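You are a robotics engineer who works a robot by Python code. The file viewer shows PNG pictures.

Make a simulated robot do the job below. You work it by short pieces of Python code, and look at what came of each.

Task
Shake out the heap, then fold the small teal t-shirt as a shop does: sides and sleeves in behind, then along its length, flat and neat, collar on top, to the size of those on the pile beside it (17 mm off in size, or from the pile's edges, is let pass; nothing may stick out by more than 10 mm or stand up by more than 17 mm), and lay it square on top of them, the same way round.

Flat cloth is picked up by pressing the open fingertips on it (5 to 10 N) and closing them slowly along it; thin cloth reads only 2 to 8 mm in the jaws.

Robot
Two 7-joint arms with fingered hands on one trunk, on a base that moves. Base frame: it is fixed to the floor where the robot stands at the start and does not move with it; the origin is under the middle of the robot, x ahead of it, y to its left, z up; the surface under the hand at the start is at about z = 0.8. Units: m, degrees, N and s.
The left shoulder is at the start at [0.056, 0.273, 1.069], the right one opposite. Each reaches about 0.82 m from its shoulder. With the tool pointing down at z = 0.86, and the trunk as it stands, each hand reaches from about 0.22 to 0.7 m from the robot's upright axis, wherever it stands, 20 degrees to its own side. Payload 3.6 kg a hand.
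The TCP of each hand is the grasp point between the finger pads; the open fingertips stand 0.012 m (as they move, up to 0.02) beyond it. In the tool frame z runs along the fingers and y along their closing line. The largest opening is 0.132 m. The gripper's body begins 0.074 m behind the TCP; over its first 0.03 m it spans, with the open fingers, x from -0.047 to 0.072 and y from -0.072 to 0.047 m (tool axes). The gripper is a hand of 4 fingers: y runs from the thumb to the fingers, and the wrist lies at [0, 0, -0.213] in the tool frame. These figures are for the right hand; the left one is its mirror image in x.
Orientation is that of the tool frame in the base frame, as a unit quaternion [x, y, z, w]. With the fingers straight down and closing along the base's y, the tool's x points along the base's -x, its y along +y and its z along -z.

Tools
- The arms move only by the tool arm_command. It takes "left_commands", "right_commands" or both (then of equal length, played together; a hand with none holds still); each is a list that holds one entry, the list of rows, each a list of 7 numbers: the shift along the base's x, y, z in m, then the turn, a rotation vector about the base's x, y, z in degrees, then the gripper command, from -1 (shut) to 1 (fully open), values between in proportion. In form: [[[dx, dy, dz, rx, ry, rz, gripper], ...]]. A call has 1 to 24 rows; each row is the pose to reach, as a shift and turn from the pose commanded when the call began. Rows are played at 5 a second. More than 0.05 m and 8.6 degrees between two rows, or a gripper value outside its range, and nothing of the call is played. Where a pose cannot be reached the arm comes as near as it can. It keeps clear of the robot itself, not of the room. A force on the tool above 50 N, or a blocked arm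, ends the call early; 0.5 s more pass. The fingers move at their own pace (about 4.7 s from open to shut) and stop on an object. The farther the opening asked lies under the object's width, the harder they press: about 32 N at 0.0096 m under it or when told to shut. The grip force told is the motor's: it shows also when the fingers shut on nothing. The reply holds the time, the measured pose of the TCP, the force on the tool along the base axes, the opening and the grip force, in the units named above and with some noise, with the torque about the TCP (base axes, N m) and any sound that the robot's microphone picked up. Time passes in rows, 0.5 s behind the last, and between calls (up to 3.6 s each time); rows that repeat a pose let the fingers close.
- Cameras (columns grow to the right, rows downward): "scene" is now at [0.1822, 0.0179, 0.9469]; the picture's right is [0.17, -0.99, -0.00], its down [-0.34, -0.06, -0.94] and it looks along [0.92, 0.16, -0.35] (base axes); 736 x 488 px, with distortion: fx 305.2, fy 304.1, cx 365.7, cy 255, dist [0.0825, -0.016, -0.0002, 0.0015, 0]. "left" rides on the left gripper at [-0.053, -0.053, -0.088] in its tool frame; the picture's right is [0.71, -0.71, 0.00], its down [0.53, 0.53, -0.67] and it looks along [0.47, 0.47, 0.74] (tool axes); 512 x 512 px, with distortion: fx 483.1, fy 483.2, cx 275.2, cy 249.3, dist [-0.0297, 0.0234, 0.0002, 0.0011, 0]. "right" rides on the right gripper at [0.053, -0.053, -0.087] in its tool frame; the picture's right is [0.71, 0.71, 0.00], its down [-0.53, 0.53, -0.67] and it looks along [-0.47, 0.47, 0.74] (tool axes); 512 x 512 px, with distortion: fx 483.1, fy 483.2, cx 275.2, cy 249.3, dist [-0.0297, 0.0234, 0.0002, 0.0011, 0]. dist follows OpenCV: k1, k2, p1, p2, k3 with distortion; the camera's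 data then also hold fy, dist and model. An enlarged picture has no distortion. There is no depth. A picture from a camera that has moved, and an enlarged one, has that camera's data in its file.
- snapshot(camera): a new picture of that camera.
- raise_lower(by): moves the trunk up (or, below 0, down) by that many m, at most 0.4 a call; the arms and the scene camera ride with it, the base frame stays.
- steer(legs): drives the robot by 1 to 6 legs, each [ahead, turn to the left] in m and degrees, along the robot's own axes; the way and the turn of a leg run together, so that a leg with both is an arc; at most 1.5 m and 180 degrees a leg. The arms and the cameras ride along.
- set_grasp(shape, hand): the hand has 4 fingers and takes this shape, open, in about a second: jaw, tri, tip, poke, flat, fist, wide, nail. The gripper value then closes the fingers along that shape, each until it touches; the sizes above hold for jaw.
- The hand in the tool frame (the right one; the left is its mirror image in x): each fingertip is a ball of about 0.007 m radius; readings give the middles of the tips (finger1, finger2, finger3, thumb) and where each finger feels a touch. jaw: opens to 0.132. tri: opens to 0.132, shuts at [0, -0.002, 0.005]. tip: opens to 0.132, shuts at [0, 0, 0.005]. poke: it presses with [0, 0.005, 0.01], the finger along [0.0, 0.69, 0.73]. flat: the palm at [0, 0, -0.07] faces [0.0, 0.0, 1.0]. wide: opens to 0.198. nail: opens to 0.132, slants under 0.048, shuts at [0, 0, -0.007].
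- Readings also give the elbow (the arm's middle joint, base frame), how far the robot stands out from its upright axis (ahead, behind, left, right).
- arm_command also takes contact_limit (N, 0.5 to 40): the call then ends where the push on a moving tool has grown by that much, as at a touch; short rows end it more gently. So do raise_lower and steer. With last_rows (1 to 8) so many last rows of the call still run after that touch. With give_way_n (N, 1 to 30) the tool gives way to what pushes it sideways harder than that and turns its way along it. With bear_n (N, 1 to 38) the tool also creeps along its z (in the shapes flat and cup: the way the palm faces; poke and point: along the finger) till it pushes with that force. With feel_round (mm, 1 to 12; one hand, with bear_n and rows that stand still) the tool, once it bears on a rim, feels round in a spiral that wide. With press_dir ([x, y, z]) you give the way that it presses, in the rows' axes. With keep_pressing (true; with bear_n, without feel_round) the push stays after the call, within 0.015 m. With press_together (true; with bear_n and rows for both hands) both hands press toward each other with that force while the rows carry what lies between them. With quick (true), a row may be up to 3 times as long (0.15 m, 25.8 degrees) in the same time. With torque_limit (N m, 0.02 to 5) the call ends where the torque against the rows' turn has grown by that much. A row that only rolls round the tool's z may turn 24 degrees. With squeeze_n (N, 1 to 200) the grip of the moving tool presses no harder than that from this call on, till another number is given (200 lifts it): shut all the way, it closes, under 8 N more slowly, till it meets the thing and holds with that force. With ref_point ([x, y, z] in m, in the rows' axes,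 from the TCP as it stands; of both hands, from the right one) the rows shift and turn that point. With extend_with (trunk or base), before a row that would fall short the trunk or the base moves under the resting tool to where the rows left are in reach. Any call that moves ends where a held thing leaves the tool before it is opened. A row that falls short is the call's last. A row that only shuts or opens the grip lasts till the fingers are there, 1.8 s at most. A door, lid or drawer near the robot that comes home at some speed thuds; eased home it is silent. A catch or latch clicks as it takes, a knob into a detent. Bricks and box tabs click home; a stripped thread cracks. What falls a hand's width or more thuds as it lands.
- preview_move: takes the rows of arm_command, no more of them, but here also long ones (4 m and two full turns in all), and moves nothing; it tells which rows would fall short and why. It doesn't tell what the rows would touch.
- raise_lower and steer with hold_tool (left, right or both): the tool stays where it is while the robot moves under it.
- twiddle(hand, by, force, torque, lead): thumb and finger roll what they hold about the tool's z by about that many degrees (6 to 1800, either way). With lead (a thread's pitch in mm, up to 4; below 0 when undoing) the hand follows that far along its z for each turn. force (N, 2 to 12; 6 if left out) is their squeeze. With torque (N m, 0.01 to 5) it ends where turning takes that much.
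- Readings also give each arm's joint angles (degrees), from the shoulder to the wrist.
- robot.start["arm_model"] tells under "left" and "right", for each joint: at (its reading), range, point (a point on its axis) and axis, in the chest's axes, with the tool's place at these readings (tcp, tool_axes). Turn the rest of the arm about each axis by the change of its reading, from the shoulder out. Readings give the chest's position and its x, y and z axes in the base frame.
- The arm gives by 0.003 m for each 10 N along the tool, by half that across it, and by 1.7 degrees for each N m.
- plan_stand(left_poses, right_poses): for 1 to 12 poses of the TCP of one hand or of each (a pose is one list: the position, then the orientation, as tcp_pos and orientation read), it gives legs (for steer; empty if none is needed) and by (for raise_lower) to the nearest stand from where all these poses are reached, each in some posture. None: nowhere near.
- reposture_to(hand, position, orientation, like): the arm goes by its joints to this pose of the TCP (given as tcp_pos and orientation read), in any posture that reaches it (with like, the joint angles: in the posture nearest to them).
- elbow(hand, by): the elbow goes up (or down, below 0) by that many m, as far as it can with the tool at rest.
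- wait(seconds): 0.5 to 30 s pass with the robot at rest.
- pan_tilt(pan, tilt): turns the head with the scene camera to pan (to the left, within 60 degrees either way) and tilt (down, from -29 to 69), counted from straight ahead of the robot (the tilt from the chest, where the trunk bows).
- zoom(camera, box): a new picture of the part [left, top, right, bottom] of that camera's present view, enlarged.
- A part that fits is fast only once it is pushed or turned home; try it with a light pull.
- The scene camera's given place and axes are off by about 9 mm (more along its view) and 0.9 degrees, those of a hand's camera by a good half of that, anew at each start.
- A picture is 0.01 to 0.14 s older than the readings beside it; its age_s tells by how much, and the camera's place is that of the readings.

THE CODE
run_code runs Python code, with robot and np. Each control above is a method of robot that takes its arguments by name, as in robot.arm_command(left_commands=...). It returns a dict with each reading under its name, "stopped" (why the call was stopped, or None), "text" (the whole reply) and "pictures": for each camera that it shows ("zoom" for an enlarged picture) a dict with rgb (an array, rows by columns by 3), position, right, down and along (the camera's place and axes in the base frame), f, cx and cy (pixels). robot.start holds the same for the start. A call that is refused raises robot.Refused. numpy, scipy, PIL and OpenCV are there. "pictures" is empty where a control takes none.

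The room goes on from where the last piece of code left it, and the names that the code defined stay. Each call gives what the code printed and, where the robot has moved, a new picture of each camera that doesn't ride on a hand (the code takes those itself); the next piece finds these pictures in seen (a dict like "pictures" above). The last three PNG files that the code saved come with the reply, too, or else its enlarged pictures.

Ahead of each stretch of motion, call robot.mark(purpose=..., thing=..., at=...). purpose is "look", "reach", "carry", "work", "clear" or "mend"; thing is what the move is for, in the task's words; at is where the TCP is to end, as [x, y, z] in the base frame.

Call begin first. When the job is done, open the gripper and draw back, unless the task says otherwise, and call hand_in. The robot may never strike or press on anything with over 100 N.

Request:
begin()

```text
The code runs in /workdir/runs/start0.
time: 0.0
left_tcp_pos: [0.4969, 0.2259, 1.0834]
left_orientation: [0.003, 1.0, -0.002, -0.001]
left_contact_force: [0.0, 0.0, 0.0]
left_moment: [0.0, 0.0, 0.0]
left_width: 0.1319
left_grasp_force: 0.0
left_shape: jaw
left_fingertips: [[-0.0729, -0.0002, 0.0056], [0.0003, 0.0737, 0.0048], [0.0726, -0.0005, 0.0047], [0.0001, -0.0727, 0.0043]]
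left_joint angles: [126.0, 59.1, -95.7, 79.7, -56.1, 97.3, -45.7]
left_elbow: [0.277, 0.4079, 1.2448]
right_tcp_pos: [0.3939, -0.142, 1.0527]
right_orientation: [-0.001, 1.0, 0.0, 0.003]
right_contact_force: [0.0, 0.0, 0.0]
right_moment: [0.0, 0.0, 0.0]
right_width: 0.1319
right_grasp_force: 0.0
right_shape: jaw
right_fingertips: [[0.0726, 0.0005, 0.0044], [0.0002, 0.0721, 0.0053], [-0.0719, 0.0, 0.0051], [-0.0004, -0.0721, 0.0047]]
right_joint angles: [116.7, 57.6, -73.7, 105.2, 120.5, -97.1, -14.6]
right_elbow: [0.2958, -0.411, 1.217]
trunk travel left (down, up): [-0.317, 0.359]
robot x, y, heading: [0.0012, 0.0008, -0.0]
stands out: [0.58, 0.25, 0.49, 0.47]
chest position: [0.0185, 0.0001, 1.0395]
chest axes: [[0.9964, 0.0, -0.0843], [0.0, 1.0, 0.0], [0.0843, 0.0, 0.9964]]
head pan, tilt: [9.8, 20.1]
at 0 s; pictures: scene
```

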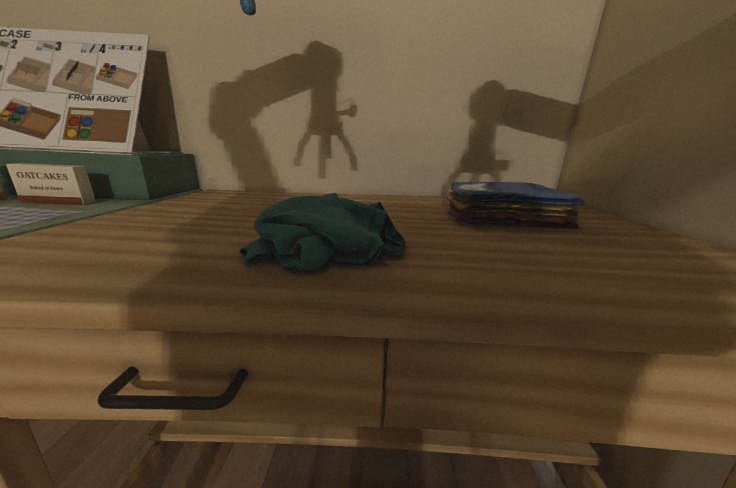

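```python
import numpy as np, cv2, json, time
from PIL import Image
print(robot.start.keys())
print({k:(v if k!='rgb' else v.shape) for k,v in robot.start['pictures']['scene'].items()})
print(robot.start['arm_model'])
def save(p,name):
    Image.fromarray(np.asarray(p['rgb']).astype(np.uint8)).save(name)
L=robot.snapshot(camera='left'); R=robot.snapshot(camera='right')
print(L['text'])
save(L['pictures']['left'],'l.png'); save(R['pictures']['right'],'r.png')
z=robot.zoom(camera='scene',box=[200,130,620,300])
print(z['pictures'].keys())
save(z['pictures']['zoom'],'z.png')
print({k:(v if k!='rgb' else v.shape) for k,v in z['pictures']['zoom'].items()})
```

```text
dict_keys(['stopped', 'text', 'time', 'left_tcp_pos', 'left_orientation', 'left_contact_force', 'left_moment', 'left_width', 'left_grasp_force', 'left_shape', 'left_fingertips', 'left_joint angles', 'left_elbow', 'right_tcp_pos', 'right_orientation', 'right_contact_force', 'right_moment', 'right_width', 'right_grasp_force', 'right_shape', 'right_fingertips', 'right_joint angles', 'right_elbow', 'trunk travel left (down, up)', 'robot x, y, heading', 'stands out', 'chest position', 'chest axes', 'head pan, tilt', 'pictures', 'arm_model'])
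{'position': array([0.1822, 0.0179, 0.9469]), 'right': array([ 1.701e-01, -9.854e-01, -2.000e-04]), 'down': array([-0.3404, -0.0586, -0.9385]), 'along': array([ 0.9248,  0.1596, -0.3454]), 'f': 305.2, 'cx': 365.7, 'cy': 255.0, 'fy': 304.1, 'dist': array([ 0.0825, -0.016 , -0.0002,  0.0015,  0.    ]), 'model': 'radial', 'age_s': 0.048, 'rgb': (488, 736, 3)}
{'left': {'at': [126.04, 59.06, -95.68, 79.66, -56.14, 97.28, -45.73], 'range': [[-66.0, 170.0], [-23.0, 147.0], [-147.0, 147.0], [2.0, 144.0], [-164.0, 164.0], [-115.0, 115.0], [-172.0, 172.0]], 'point': [[0.0189, 0.2146, 0.0014], [0.0351, 0.2732, 0.032], [0.0914, 0.3207, 0.0897], [0.2401, 0.4084, 0.2266], [0.3182, 0.363, 0.2612], [0.454, 0.2268, 0.2979], [0.4585, 0.2266, 0.2431]], 'axis': [[0.0003, -0.9553, -0.2955], [-0.5891, -0.239, 0.7719], [-0.6015, -0.5081, -0.6164], [0.5329, 0.3197, -0.7835], [-0.6934, 0.6956, -0.1878], [0.6996, 0.7124, 0.0553], [-0.083, 0.0042, 0.9965]], 'slides': [False, False, False, False, False, False, False], 'tcp': [0.4716, 0.2259, 0.0858], 'tool_axes': [[-0.9965, 0.0052, -0.083], [0.0056, 1.0, -0.0037], [0.083, -0.0042, -0.9965]]}, 'right': {'at': [116.72, 57.58, -73.71, 105.18, 120.48, -97.05, -14.62], 'range': [[-66.0, 170.0], [-23.0, 147.0], [-147.0, 147.0], [2.0, 144.0], [-164.0, 164.0], [-115.0, 115.0], [-172.0, 172.0]], 'point': [[0.0189, -0.2146, 0.0014], [0.0368, -0.274, 0.0293], [0.1004, -0.3225, 0.0779], [0.2614, -0.4106, 0.1998], [0.3056, -0.3301, 0.23], [0.3518, -0.142, 0.2584], [0.3569, -0.142, 0.2036]], 'axis': [[-0.0003, -0.9553, 0.2955], [0.4505, -0.2639, -0.8529], [0.6798, -0.5179, 0.5194], [-0.5948, 0.0251, 0.8035], [0.2362, 0.9609, 0.1448], [0.9639, -0.2505, 0.0901], [0.093, -0.0006, -0.9957]], 'slides': [False, False, False, False, False, False, False], 'tcp': [0.3716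, -0.1421, 0.0464], 'tool_axes': [[-0.9957, -0.002, -0.093], [-0.0019, 1.0, -0.0008], [0.093, -0.0006, -0.9957]]}}
taken
dict_keys(['zoom'])
{'position': array([0.1822, 0.0179, 0.9469]), 'right': array([ 1.701e-01, -9.854e-01, -2.000e-04]), 'down': array([-0.3404, -0.0586, -0.9385]), 'along': array([ 0.9248,  0.1596, -0.3454]), 'f': 555.4, 'cx': 295.3, 'cy': 314.5, 'age_s': 0.048, 'rgb': (486, 736, 3)}
at 0 s; pictures: l.png, r.png, z.png
```

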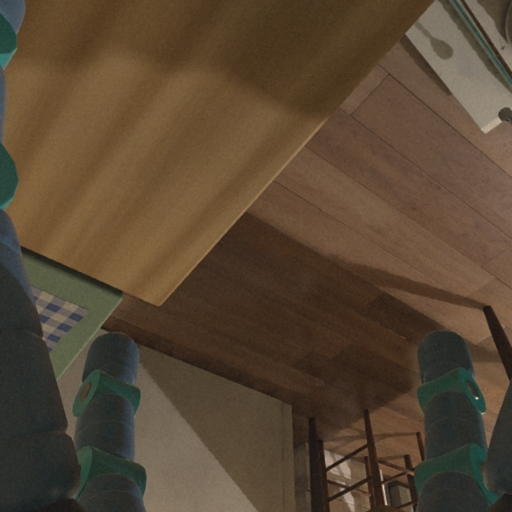

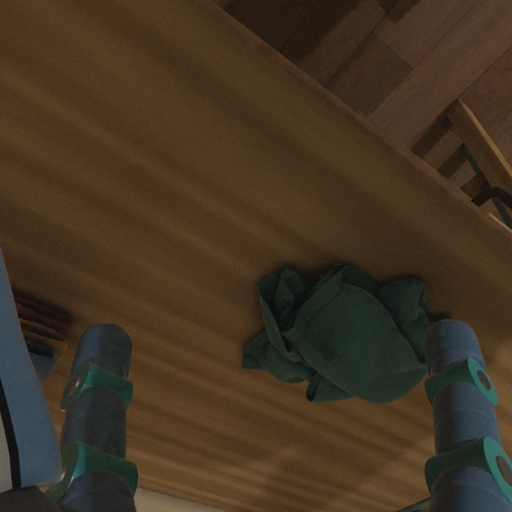

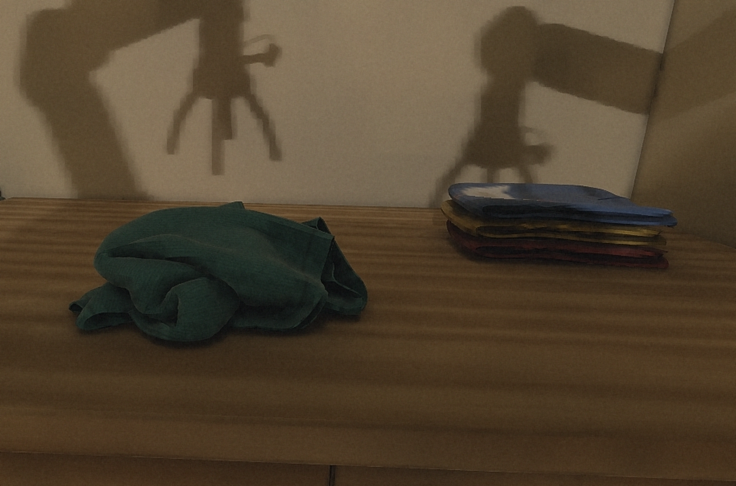

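```python
from scipy.spatial.transform import Rotation as Rot
def camK(p):
    K=np.array([[p['f'],0,p['cx']],[0,p.get('fy',p['f']),p['cy']],[0,0,1.]])
    d=np.array(p.get('dist',np.zeros(5)),float)
    Rm=np.array([p['right'],p['down'],p['along']],float)
    return K,d,Rm,np.array(p['position'],float)
def proj(p,P):
    K,d,Rm,c=camK(p); P=np.asarray(P,float); sh=P.shape[:-1]
    Q=(P.reshape(-1,3)-c)@Rm.T
    x=Q[:,0]/Q[:,2]; y=Q[:,1]/Q[:,2]; r2=x*x+y*y
    k=1+d[0]*r2+d[1]*r2*r2
    xd=x*k+2*d[2]*x*y+d[3]*(r2+2*x*x); yd=y*k+d[2]*(r2+2*y*y)+2*d[3]*x*y
    uv=np.stack([K[0,0]*xd+K[0,2],K[1,1]*yd+K[1,2]],1)
    uv[(Q[:,2]<0.01)|(r2>2.6)]=-1e4
    return uv.reshape(*sh,2)
def ray(p,uv):
    K,d,Rm,c=camK(p)
    n=cv2.undistortPoints(np.array(uv,float).reshape(-1,1,2),K,d).reshape(-1,2)
    v=np.c_[n,np.ones(len(n))]@Rm
    return c,v/np.linalg.norm(v,axis=1,keepdims=True)
def onz(p,uv,z=0.8):
    c,v=ray(p,uv); t=(z-c[2])/v[:,2]; return c+v*t[:,None]
def tri(obs):
    A=np.zeros((3,3));b=np.zeros(3);rs=[]
    for p,uv in obs:
        c,v=ray(p,[uv]);v=v[0];M=np.eye(3)-np.outer(v,v);A+=M;b+=M@c;rs.append((c,M))
    X=np.linalg.solve(A,b);return X,[float(np.linalg.norm(M@(X-c))) for c,M in rs]
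def bright(im,g=1.6,gam=0.8):
    return (np.clip((np.asarray(im)/255.*g),0,1)**gam*255).astype(np.uint8)
def top(p,x0,x1,y0,y1,z=0.8,res=0.001,grid=0.05,g=1.6,name=None):
    xs=np.arange(x1,x0,-res); ys=np.arange(y1,y0,-res)
    X,Y=np.meshgrid(xs,ys,indexing='ij')
    uv=proj(p,np.stack([X,Y,np.full_like(X,z)],-1)).astype(np.float32)
    im=cv2.remap(np.asarray(p['rgb']).astype(np.uint8),uv[...,0],uv[...,1],cv2.INTER_CUBIC)
    im=np.ascontiguousarray(bright(im,g))
    if grid:
        ov=im.copy()
        for x in np.arange(np.ceil(x0/grid)*grid,x1,grid):
            r=int(round((x1-x)/res)); cv2.line(ov,(0,r),(im.shape[1],r),(255,255,255),1)
        for y in np.arange(np.ceil(y0/grid)*grid,y1,grid):
            c=int(round((y1-y)/res)); cv2.line(ov,(c,0),(c,im.shape[0]),(255,255,255),1)
        im=cv2.addWeighted(im,0.8,ov,0.2,0)
        for x in np.arange(np.ceil(x0/grid)*grid,x1,grid):
            r=int(round((x1-x)/res)); cv2.putText(im,'%.2f'%x,(2,r-2),0,0.38,(255,255,0),1)
        for y in np.arange(np.ceil(y0/grid)*grid,y1,grid):
            c=int(round((y1-y)/res)); cv2.putText(im,'%.2f'%y,(c+2,12),0,0.38,(255,255,0),1)
    if name: Image.fromarray(im).save(name)
    return im
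S0=robot.start['pictures']['scene']; L0=L['pictures']['left']; R0=R['pictures']['right']
top(S0,0.2,1.1,-0.6,0.7,res=0.0015,grid=0.1,name='a.png')
top(R0,0.2,1.1,-0.6,0.7,res=0.0015,grid=0.1,name='b.png')
top(L0,0.2,1.1,-0.6,0.7,res=0.0015,grid=0.1,name='c.png')
```

```text
at 0 s; pictures: a.png, b.png, c.png
```

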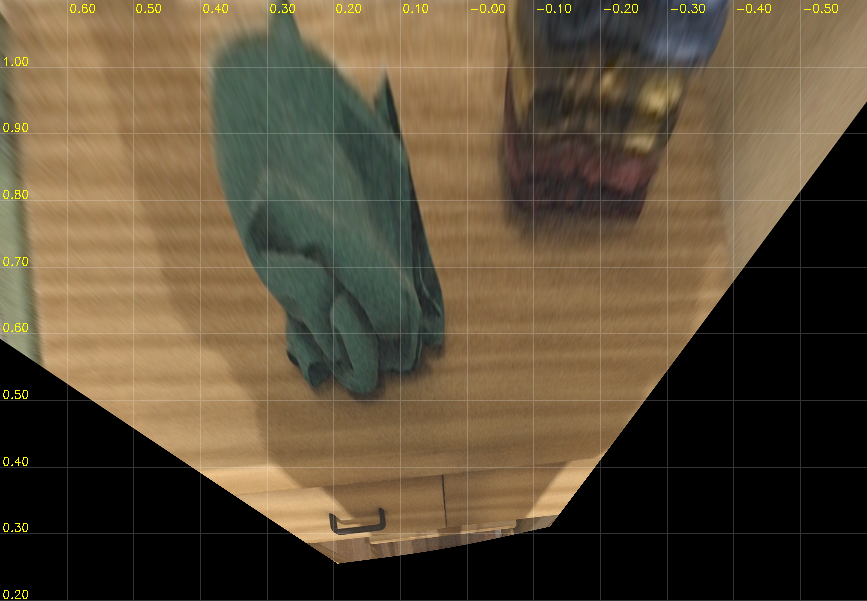

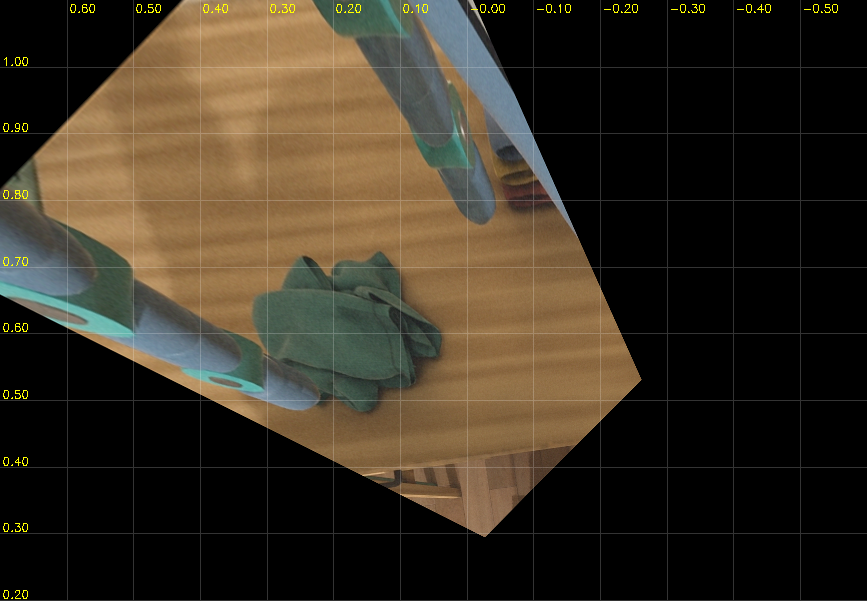

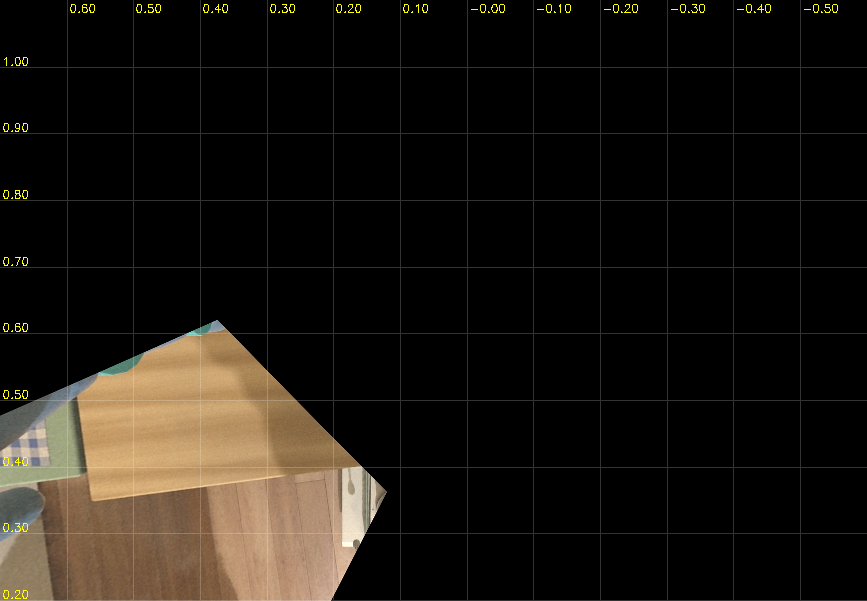

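```python
robot.mark(purpose="look", thing="the heap and the pile", at=[0.39,-0.14,1.35])
r=robot.raise_lower(by=0.30); print(r['text'])
r=robot.pan_tilt(pan=5,tilt=42); print(r['text'])
S1=robot.snapshot(camera='scene')['pictures']['scene']
print({k:(v if k!='rgb' else v.shape) for k,v in S1.items()})
top(S1,0.3,1.3,-0.5,0.7,res=0.00125,grid=0.1,name='a.png')
```

```text
time: 4.3
left_tcp_pos: [0.4977, 0.2255, 1.3829]
left_orientation: [0.003, 1.0, -0.003, 0.001]
left_contact_force: [-0.3, -0.3, -0.2]
left_moment: [0.04, -0.03, -0.01]
left_width: 0.1319
left_grasp_force: 0.0
left_shape: jaw
left_fingertips: [[-0.0729, -0.0002, 0.0056], [0.0003, 0.0737, 0.0048], [0.0726, -0.0005, 0.0047], [0.0001, -0.0727, 0.0043]]
left_joint angles: [105.5, 53.3, -69.0, 74.0, -71.5, 109.7, -42.6]
left_elbow: [0.2949, 0.406, 1.4912]
right_tcp_pos: [0.3944, -0.142, 1.3518]
right_orientation: [0.0, 1.0, 0.001, 0.003]
right_contact_force: [-0.1, 0.0, 0.3]
right_moment: [0.0, -0.02, -0.01]
right_width: 0.1319
right_grasp_force: 0.1
right_shape: jaw
right_fingertips: [[0.0726, 0.0005, 0.0044], [0.0002, 0.0721, 0.0053], [-0.0719, 0.0, 0.0051], [-0.0004, -0.0721, 0.0047]]
right_joint angles: [95.6, 47.5, -50.8, 100.7, 109.0, -112.8, -10.4]
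right_elbow: [0.3179, -0.3949, 1.4461]
trunk travel left (down, up): [-0.617, 0.059]
robot x, y, heading: [0.0012, 0.0008, -0.0]
stands out: [0.58, 0.25, 0.47, 0.46]
chest position: [0.0015, -0.0, 1.3389]
chest axes: [[1.0, 0.0, -0.002], [0.0, 1.0, 0.0], [0.002, 0.0, 1.0]]
head pan, tilt: [9.8, 20.1]
time: 5.5
left_tcp_pos: [0.4973, 0.2256, 1.3836]
left_orientation: [0.003, 1.0, -0.003, 0.001]
left_contact_force: [-0.1, 0.0, -0.2]
left_moment: [-0.01, -0.01, -0.01]
left_width: 0.1319
left_grasp_force: 0.1
left_shape: jaw
left_fingertips: [[-0.0729, -0.0002, 0.0056], [0.0003, 0.0737, 0.0048], [0.0726, -0.0005, 0.0047], [0.0001, -0.0727, 0.0043]]
left_joint angles: [105.6, 53.3, -69.0, 74.0, -71.4, 109.7, -42.6]
left_elbow: [0.2949, 0.406, 1.4912]
right_tcp_pos: [0.3943, -0.1421, 1.3522]
right_orientation: [0.0, 1.0, 0.0, 0.003]
right_contact_force: [-0.2, 0.1, -0.1]
right_moment: [-0.02, -0.03, 0.0]
right_width: 0.1319
right_grasp_force: 0.1
right_shape: jaw
right_fingertips: [[0.0726, 0.0005, 0.0044], [0.0002, 0.0721, 0.0053], [-0.0719, 0.0, 0.0051], [-0.0004, -0.0721, 0.0047]]
right_joint angles: [95.6, 47.6, -50.8, 100.7, 109.0, -112.8, -10.5]
right_elbow: [0.3179, -0.3949, 1.4461]
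trunk travel left (down, up): [-0.617, 0.059]
robot x, y, heading: [0.0012, 0.0008, -0.0]
stands out: [0.58, 0.25, 0.47, 0.46]
chest position: [0.0014, -0.0, 1.3391]
chest axes: [[1.0, 0.0, -0.0019], [0.0, 1.0, 0.0], [0.0019, 0.0, 1.0]]
head pan, tilt: [5.1, 42.0]
{'position': array([0.169 , 0.0082, 1.2137]), 'right': array([ 8.850e-02, -9.961e-01, -1.000e-04]), 'down': array([-0.6675, -0.0592, -0.7423]), 'along': array([ 0.7394,  0.0657, -0.6701]), 'f': 305.2, 'cx': 365.7, 'cy': 255.0, 'fy': 304.1, 'dist': array([ 0.0825, -0.016 , -0.0002,  0.0015,  0.    ]), 'model': 'radial', 'age_s': 0.042, 'rgb': (488, 736, 3)}
at 6 s; pictures: scene, a.png
```

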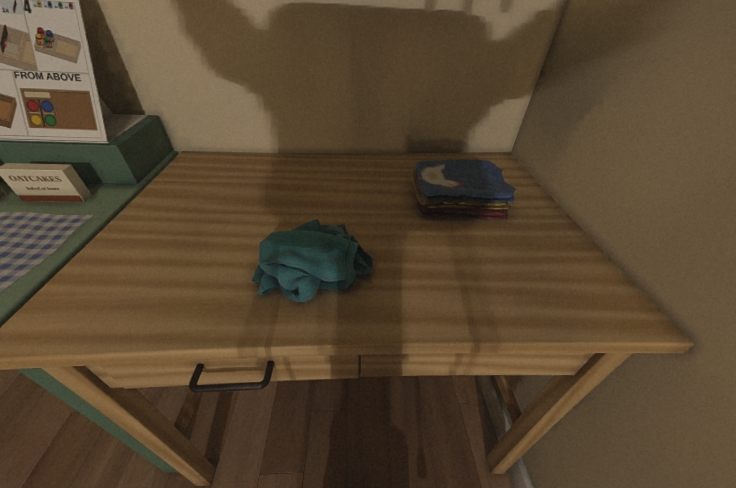

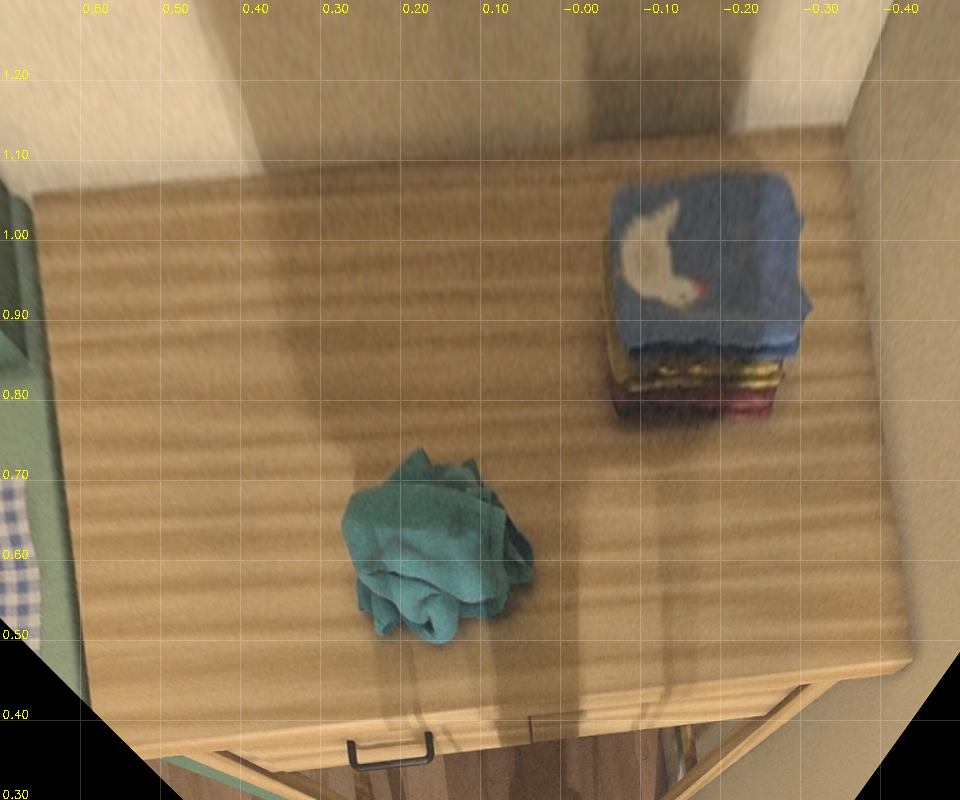

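```python
def zoom(cam,box,name=None,g=1.7):
    z=robot.zoom(camera=cam,box=box)['pictures']['zoom']
    if name: Image.fromarray(bright(z['rgb'],g)).save(name)
    return z
Zp=zoom('scene',[400,145,530,231],'a.png',2.2)
Zh=zoom('scene',[240,212,386,309],'b.png',2.0)
R1=robot.snapshot(camera='right')['pictures']['right']; L1=robot.snapshot(camera='left')['pictures']['left']
Image.fromarray(np.hstack([bright(L1['rgb']),bright(R1['rgb'])])).save('c.png')
```

```text
at 6 s; pictures: a.png, b.png, c.png
```

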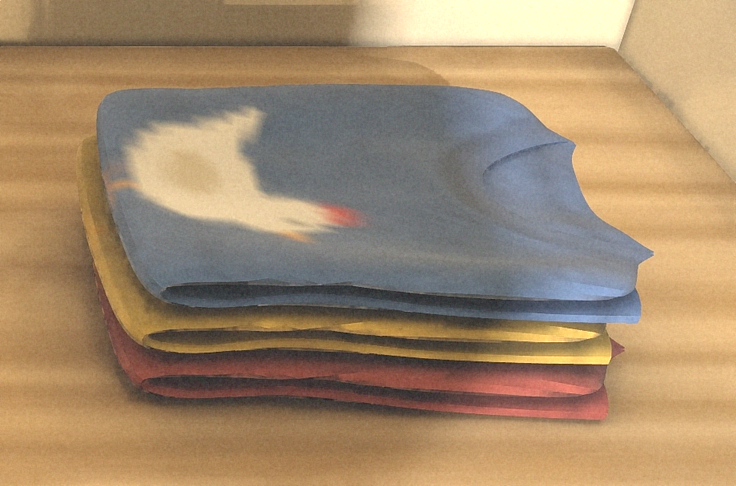

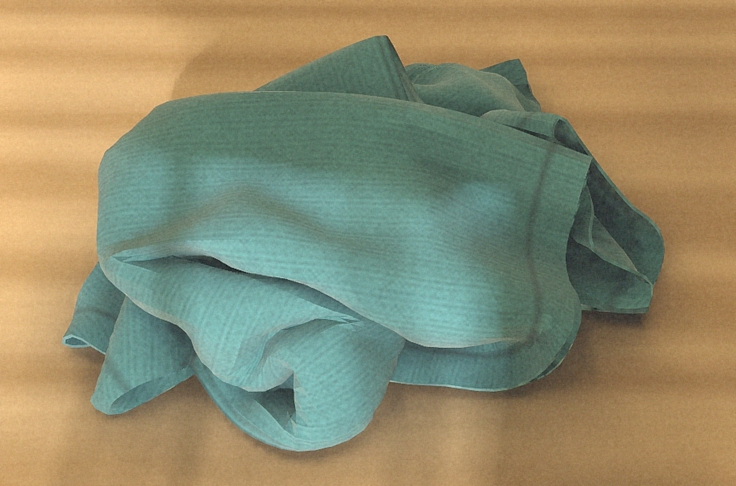

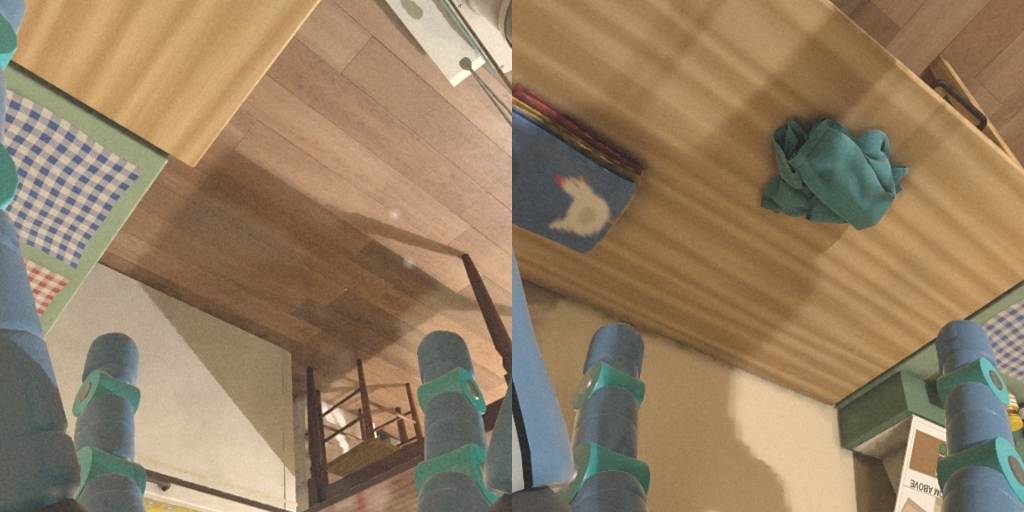

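```python
Zp2=zoom('right',[0,70,190,260],'a.png',2.0)
Zh2=zoom('right',[240,90,410,260],'b.png',2.0)
top(Zp,0.72,1.02,-0.32,0.02,z=0.85,res=0.0004,grid=0.02,g=2.2,name='c.png')
```

```text
at 6 s; pictures: a.png, b.png, c.png
```

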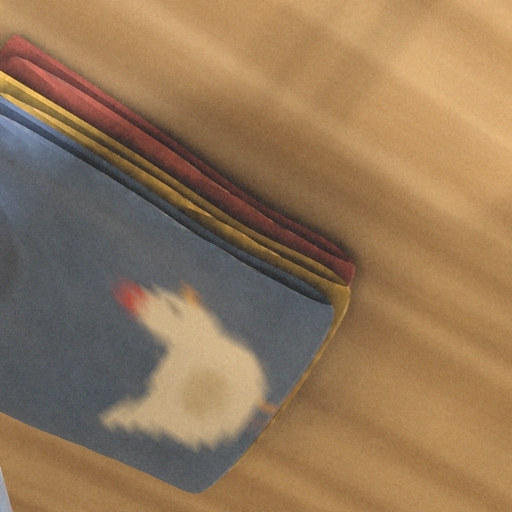

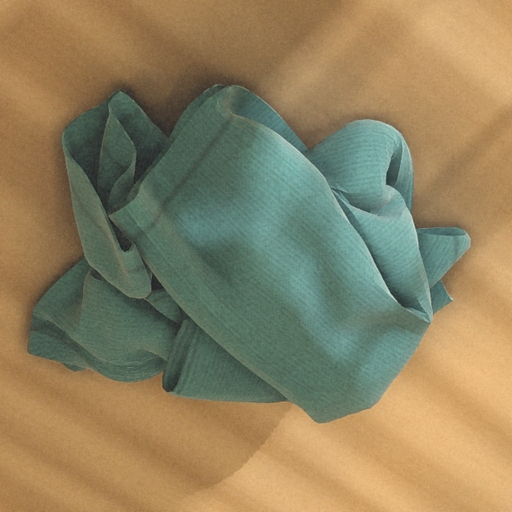

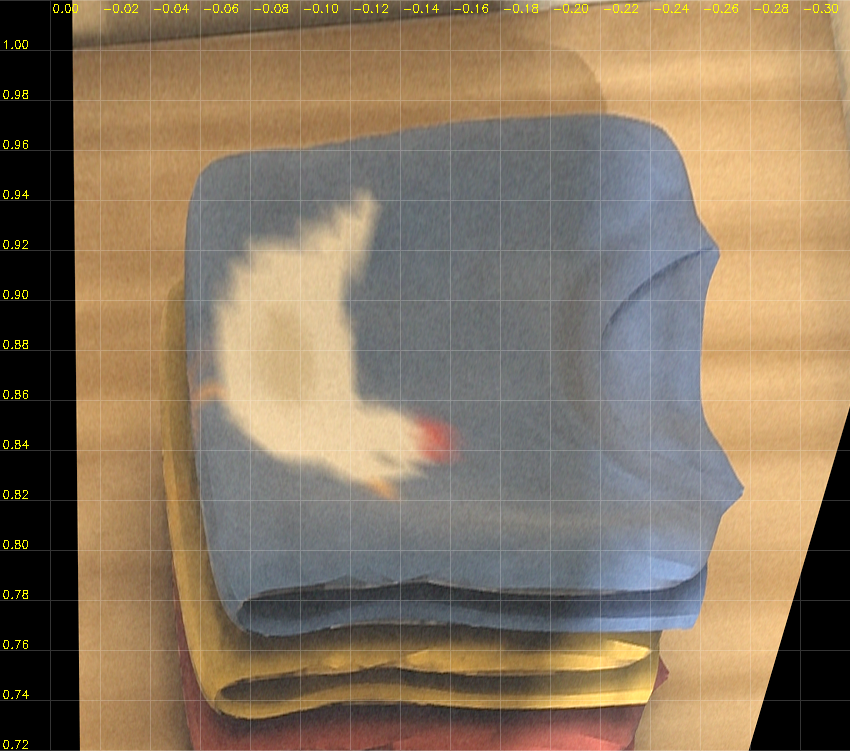

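```python
print('comb',tri([(Zp,(343,215)),(Zp2,(130,296))]))
print('tail',tri([(Zp,(255,110)),(Zp2,(105,420))]))
print('beak',tri([(Zp,(305,239)),(Zp2,(186,288))]))
print('hemcorner',tri([(Zh,(589,156)),(Zh2,(110,215))]))
print('farcorner',tri([(Zh,(385,37)),(Zh2,(166,390))]))
print('left1',tri([(Zh,(100,412)),(Zh2,(468,236))]))
print('left2',tri([(Zh,(65,342)),(Zh2,(452,299))]))
print('far2',tri([(Zh,(520,60)),(Zh2,(28,352))]))
print('right',tri([(Zh,(648,312)),(Zh2,(120,91))]))
print('base corner',tri([(L0,(484,133)),(L1,(455,86))]))
print('table corner',tri([(L0,(160,305)),(L1,(195,167))]))
Za=zoom('scene',[320,215,385,290],'a.png',2.2)
Zb=zoom('scene',[245,250,330,306],'b.png',2.2)
Zc=zoom('right',[245,110,335,225],'c.png',2.2)
```

```text
comb (array([ 0.86126441, -0.15546276,  0.8436076 ]), [0.004207872196460301, 0.004207872196460346])
tail (array([ 0.94755051, -0.12473416,  0.84990351]), [0.005040523231186158, 0.0050405232311862965])
beak (array([ 0.83241259, -0.13589213,  0.8467758 ]), [0.003413654689529114, 0.0034136546895292197])
hemcorner (array([0.59682982, 0.06074008, 0.85426584]), [7.757787456751988e-05, 7.757787456748091e-05])
farcorner (array([0.64064943, 0.14429952, 0.87150454]), [0.0005325362941309506, 0.0005325362941308474])
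left1 (array([0.49634871, 0.21856803, 0.81036904]), [0.0014448799159559418, 0.0014448799159559275])
left2 (array([0.52340328, 0.24038443, 0.81529323]), [0.000710572042023716, 0.0007105720420238016])
far2 (array([0.70265214, 0.10410842, 0.81865461]), [0.0014866549359379949, 0.0014866549359380948])
right (array([0.56633644, 0.03651188, 0.80620548]), [0.0004622887225559772, 0.0004622887225559467])
base corner (array([-0.27138501,  0.21432451,  0.03763329]), [0.004030190922676292, 0.004030190922676328])
table corner (array([0.34754407, 0.55949445, 0.79982804]), [0.00175372210765067, 0.0017537221076506374])
at 6 s; pictures: a.png, b.png, c.png
```

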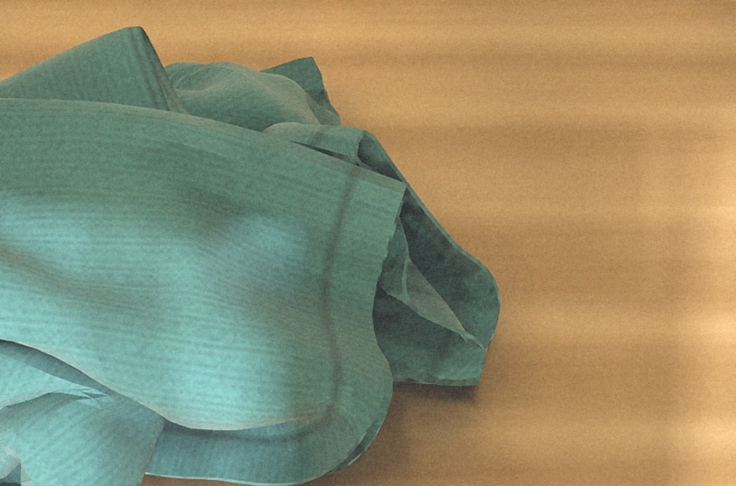

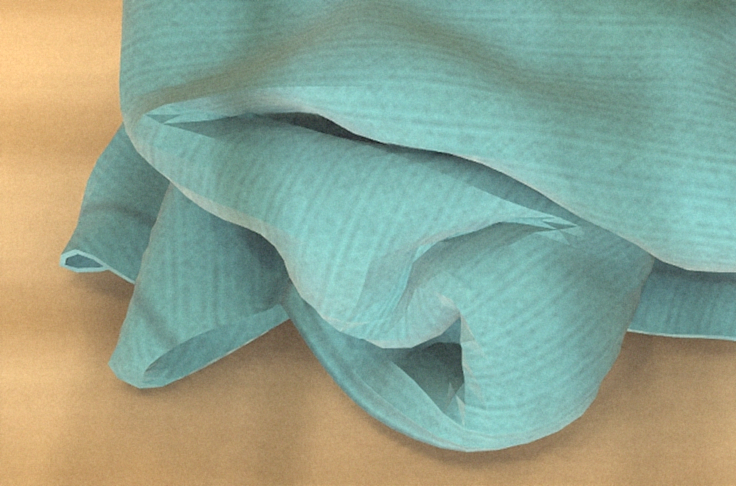

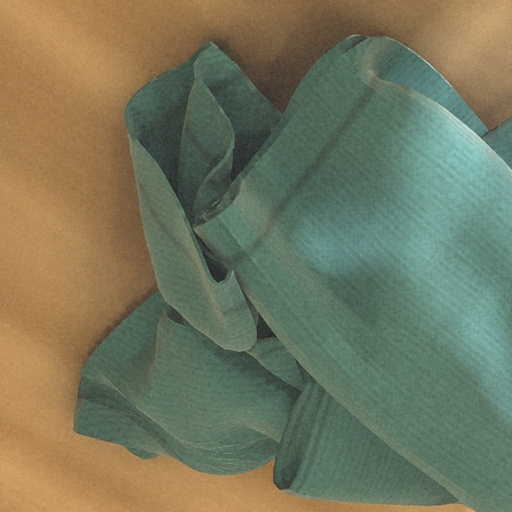

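```python
robot.mark(purpose="look", thing="the floor between the base and the table", at=[0.39,-0.14,1.35])
r=robot.pan_tilt(pan=0,tilt=68)
S2=robot.snapshot(camera='scene')['pictures']['scene']
print({k:(v if k!='rgb' else v.shape) for k,v in S2.items()})
Image.fromarray(bright(cv2.resize(S2['rgb'],None,fx=1.5,fy=1.5),2.5)).save('a.png')
top(S2,-0.4,1.0,-0.8,0.8,z=0.0,res=0.002,grid=0.1,g=2.5,name='b.png')
```

```text
{'position': array([1.3810e-01, 1.0000e-04, 1.1782e+00]), 'right': array([ 0.0019, -1.    ,  0.    ]), 'down': array([-0.9266, -0.0017, -0.3761]), 'along': array([ 3.761e-01,  7.000e-04, -9.266e-01]), 'f': 305.2, 'cx': 365.7, 'cy': 255.0, 'fy': 304.1, 'dist': array([ 0.0825, -0.016 , -0.0002,  0.0015,  0.    ]), 'model': 'radial', 'age_s': 0.042, 'rgb': (488, 736, 3)}
at 7 s; pictures: scene, a.png, b.png
```

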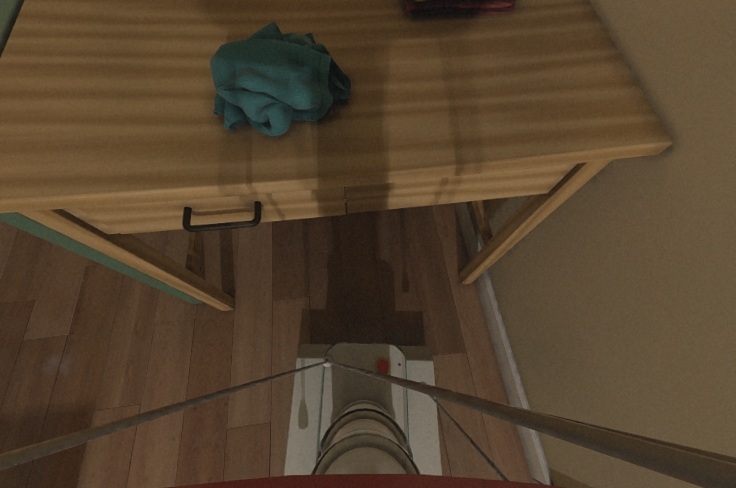

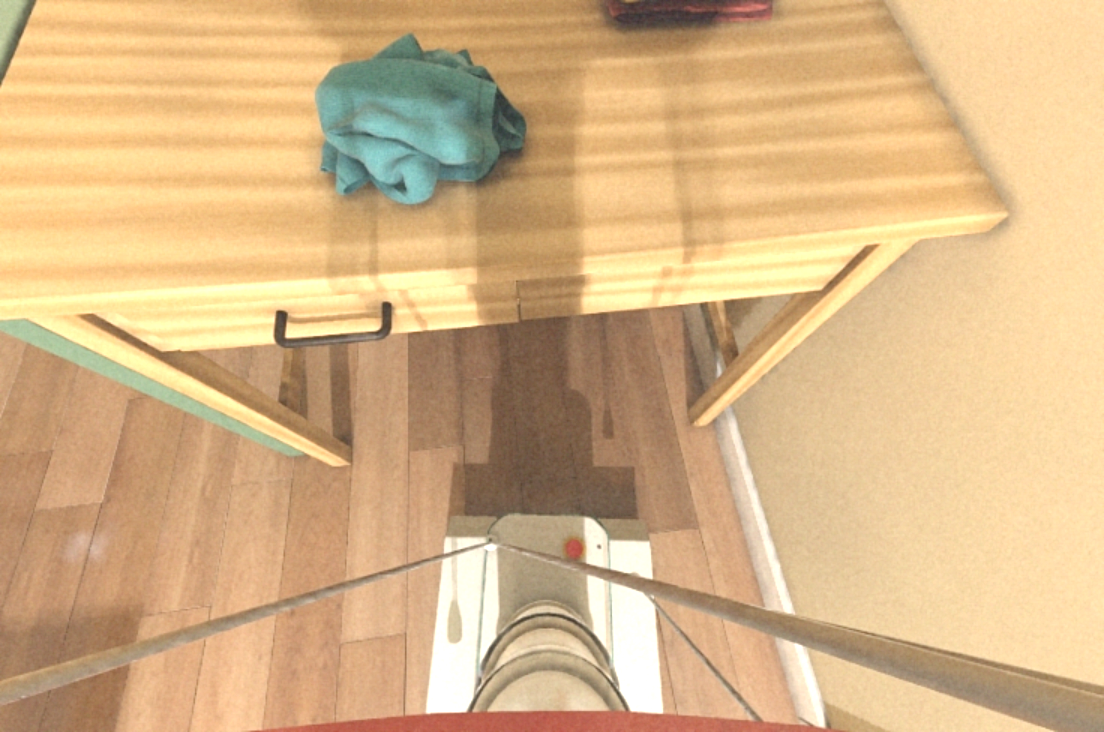

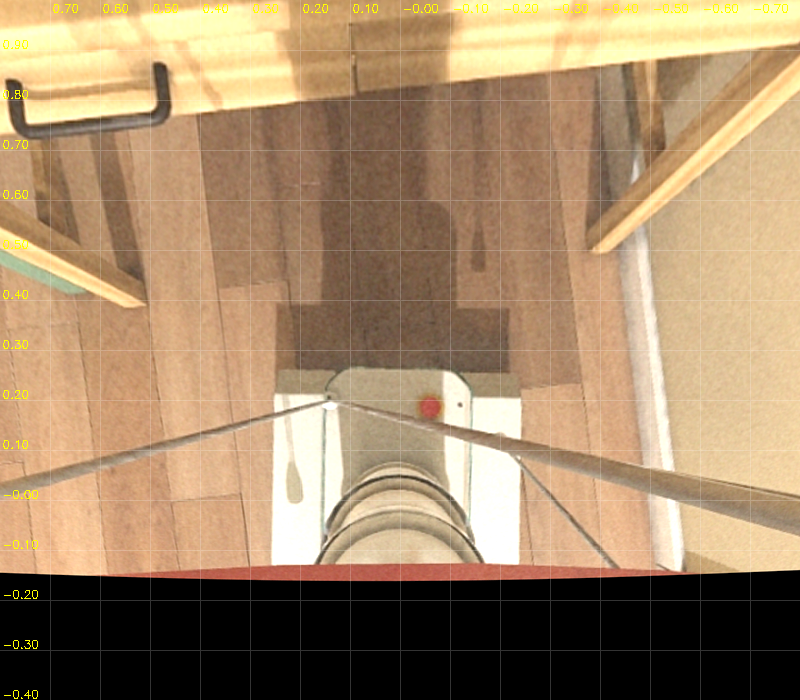

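```python
from scipy.optimize import least_squares
from scipy.spatial.transform import Slerp
AM=robot.start['arm_model']
ST=dict(r)   # last readings
def upd(r):
    global ST
    if 'left_tcp_pos' in r: ST=dict(r)
    return r
def fk_chest(h,q,pts=False):
    m=AM[h]; Rm=np.eye(3); t=np.zeros(3); P=[]
    for i in range(7):
        p=np.array(m['point'][i]); a=np.array(m['axis'][i]); a/=np.linalg.norm(a)
        P.append(Rm@p+t)
        Ri=Rot.from_rotvec(a*np.radians(q[i]-m['at'][i])).as_matrix()
        t=t+Rm@(p-Ri@p); Rm=Rm@Ri
    pos=Rm@np.array(m['tcp'])+t; Ro=Rm@np.array(m['tool_axes']).T
    return (pos,Ro,np.array(P)) if pts else (pos,Ro)
def chest(st=None):
    st=st or ST
    return np.array(st['chest position']),np.array(st['chest axes']).T
def fk(h,q,ch=None):
    c,A=ch or chest(); p,Ro,P=fk_chest(h,q,True); return c+A@p,A@Ro,c+P@A.T
for h in('left','right'):
    p,Ro,P=fk(h,ST[h+'_joint angles']); print(h,p,ST[h+'_tcp_pos'],Rot.from_matrix(Ro).as_quat(),P[3],ST[h+'_elbow'])
def ik(h,pos,Ro,q0=None,ch=None,w=0.002):
    q0=np.array(ST[h+'_joint angles'] if q0 is None else q0,float)
    rg=np.array(AM[h]['range']); lo=rg[:,0]+3; hi=rg[:,1]-3
    def f(q):
        p,Rq,_=fk(h,q,ch)
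        return np.r_[(p-pos)*100,Rot.from_matrix(Rq@Ro.T).as_rotvec()*20,(q-q0)*w]
    s=least_squares(f,np.clip(q0,lo+.01,hi-.01),bounds=(lo,hi))
    return s.x,np.linalg.norm(s.fun[:3])/100,np.degrees(np.linalg.norm(s.fun[3:6])/20)
print('chair leg',onz(L1,[(465,255),(365,360),(310,368),(290,352)],0.0))
print('wall base',onz(S2,[(476,280),(545,482)],0.0))
print('handle',tri([(S1,(196,388)),(S2,(187,228))]),tri([(S1,(266,385)),(S2,(257,223))]))
print('table corner R',tri([(S1,(694,345)),(S2,(672,143))]))
print('hemcorner S2',proj(S2,[0.5968,0.0607,0.8543]))
Zd=zoom('scene',[255,20,385,106],'a.png',2.2)
```

```text
left [0.49605263 0.22480763 1.38564919] [0.4974, 0.2256, 1.3836] [ 0.00339062  0.99998848 -0.0030181   0.00156113] [0.29520362 0.40543936 1.49098304] [0.2949, 0.406, 1.4912]
right [ 0.39278457 -0.14173678  1.35396665] [0.3943, -0.1421, 1.3523] [-1.38420851e-03  9.99992274e-01  2.68810727e-04  3.66939497e-03] [ 0.31798878 -0.39432524  1.44580512] [0.3179, -0.3949, 1.4461]
chair leg [[-0.95662422  0.56889941  0.        ]
 [-1.23898366  1.31461893  0.        ]
 [-1.08887693  1.55994408  0.        ]
 [-0.91476399  1.53680004  0.        ]]
wall base [[ 0.50918284 -0.43862988  0.        ]
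 [-0.13572836 -0.54831992  0.        ]]
handle (array([0.39001336, 0.31855947, 0.68288829]), [0.0009650853433608966, 0.0009650853433610752]) (array([0.41233646, 0.20846557, 0.66159898]), [0.002411313502471979, 0.002411313502471737])
table corner R (array([ 0.49369718, -0.47367314,  0.77175074]), [0.002696091603968828, 0.002696091603968711])
hemcorner S2 [326.08750698  53.54636272]
at 7 s; pictures: a.png
```

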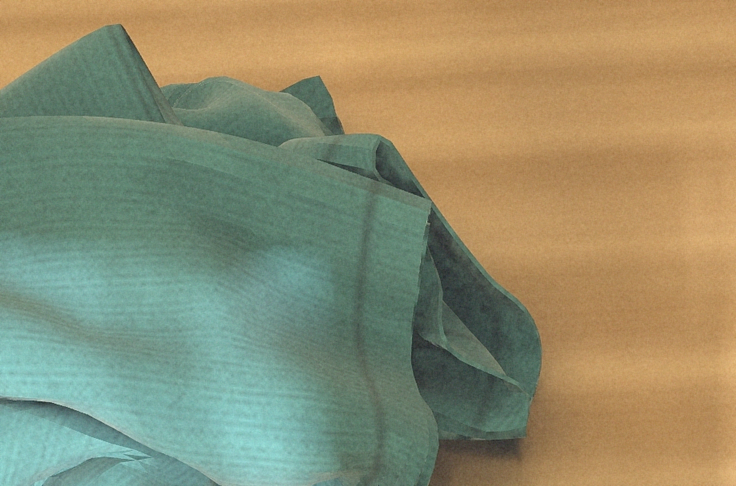

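```python
robot.mark(purpose="reach", thing="the heap (teal t-shirt)", at=[0.51,0.08,1.35])
r=upd(robot.steer(legs=[[0.0,60],[0.20,0],[0.0,-53]])); print(r['text'])
r=upd(robot.pan_tilt(pan=0,tilt=45))
def snap(c='scene'): return robot.snapshot(camera=c)['pictures'][c]
S3=snap(); R3=snap('right')
Image.fromarray(bright(R3['rgb'])).save('b.png')
uv=proj(S3,[0.5968,0.0607,0.8543]); print(uv)
Ze=zoom('scene',[int(uv[0]-90),int(uv[1]-50),int(uv[0]+60),int(uv[1]+50)],'a.png',2.2)
```

```text
time: 13.8
left_tcp_pos: [0.5621, 0.4678, 1.3829]
left_orientation: [-0.065, 0.998, -0.002, -0.002]
left_contact_force: [0.2, -0.1, 0.0]
left_moment: [0.03, 0.03, -0.01]
left_width: 0.1319
left_grasp_force: 0.1
left_shape: jaw
left_fingertips: [[-0.0729, -0.0002, 0.0056], [0.0003, 0.0737, 0.0048], [0.0726, -0.0005, 0.0047], [0.0001, -0.0727, 0.0043]]
left_joint angles: [105.5, 53.3, -69.0, 73.9, -71.4, 110.0, -42.6]
left_elbow: [0.3381, 0.6191, 1.491]
right_tcp_pos: [0.509, 0.0891, 1.3523]
right_orientation: [-0.067, 0.998, 0.001, 0.002]
right_contact_force: [0.1, 0.0, 0.0]
right_moment: [0.01, 0.02, 0.0]
right_width: 0.1319
right_grasp_force: 0.0
right_shape: jaw
right_fingertips: [[0.0726, 0.0005, 0.0044], [0.0002, 0.0721, 0.0053], [-0.0719, 0.0, 0.0051], [-0.0004, -0.0721, 0.0047]]
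right_joint angles: [95.6, 47.6, -50.8, 100.7, 109.0, -112.8, -10.5]
right_elbow: [0.4659, -0.171, 1.4459]
trunk travel left (down, up): [-0.616, 0.059]
robot x, y, heading: [0.0996, 0.1756, 7.6]
stands out: [0.58, 0.25, 0.47, 0.47]
chest position: [0.1008, 0.178, 1.3392]
chest axes: [[0.9912, 0.1326, -0.0024], [-0.1326, 0.9912, 0.0001], [0.0024, 0.0003, 1.0]]
head pan, tilt: [0.1, 67.9]
[485.3967245  274.21470791]
at 15 s; pictures: scene, b.png, a.png
```

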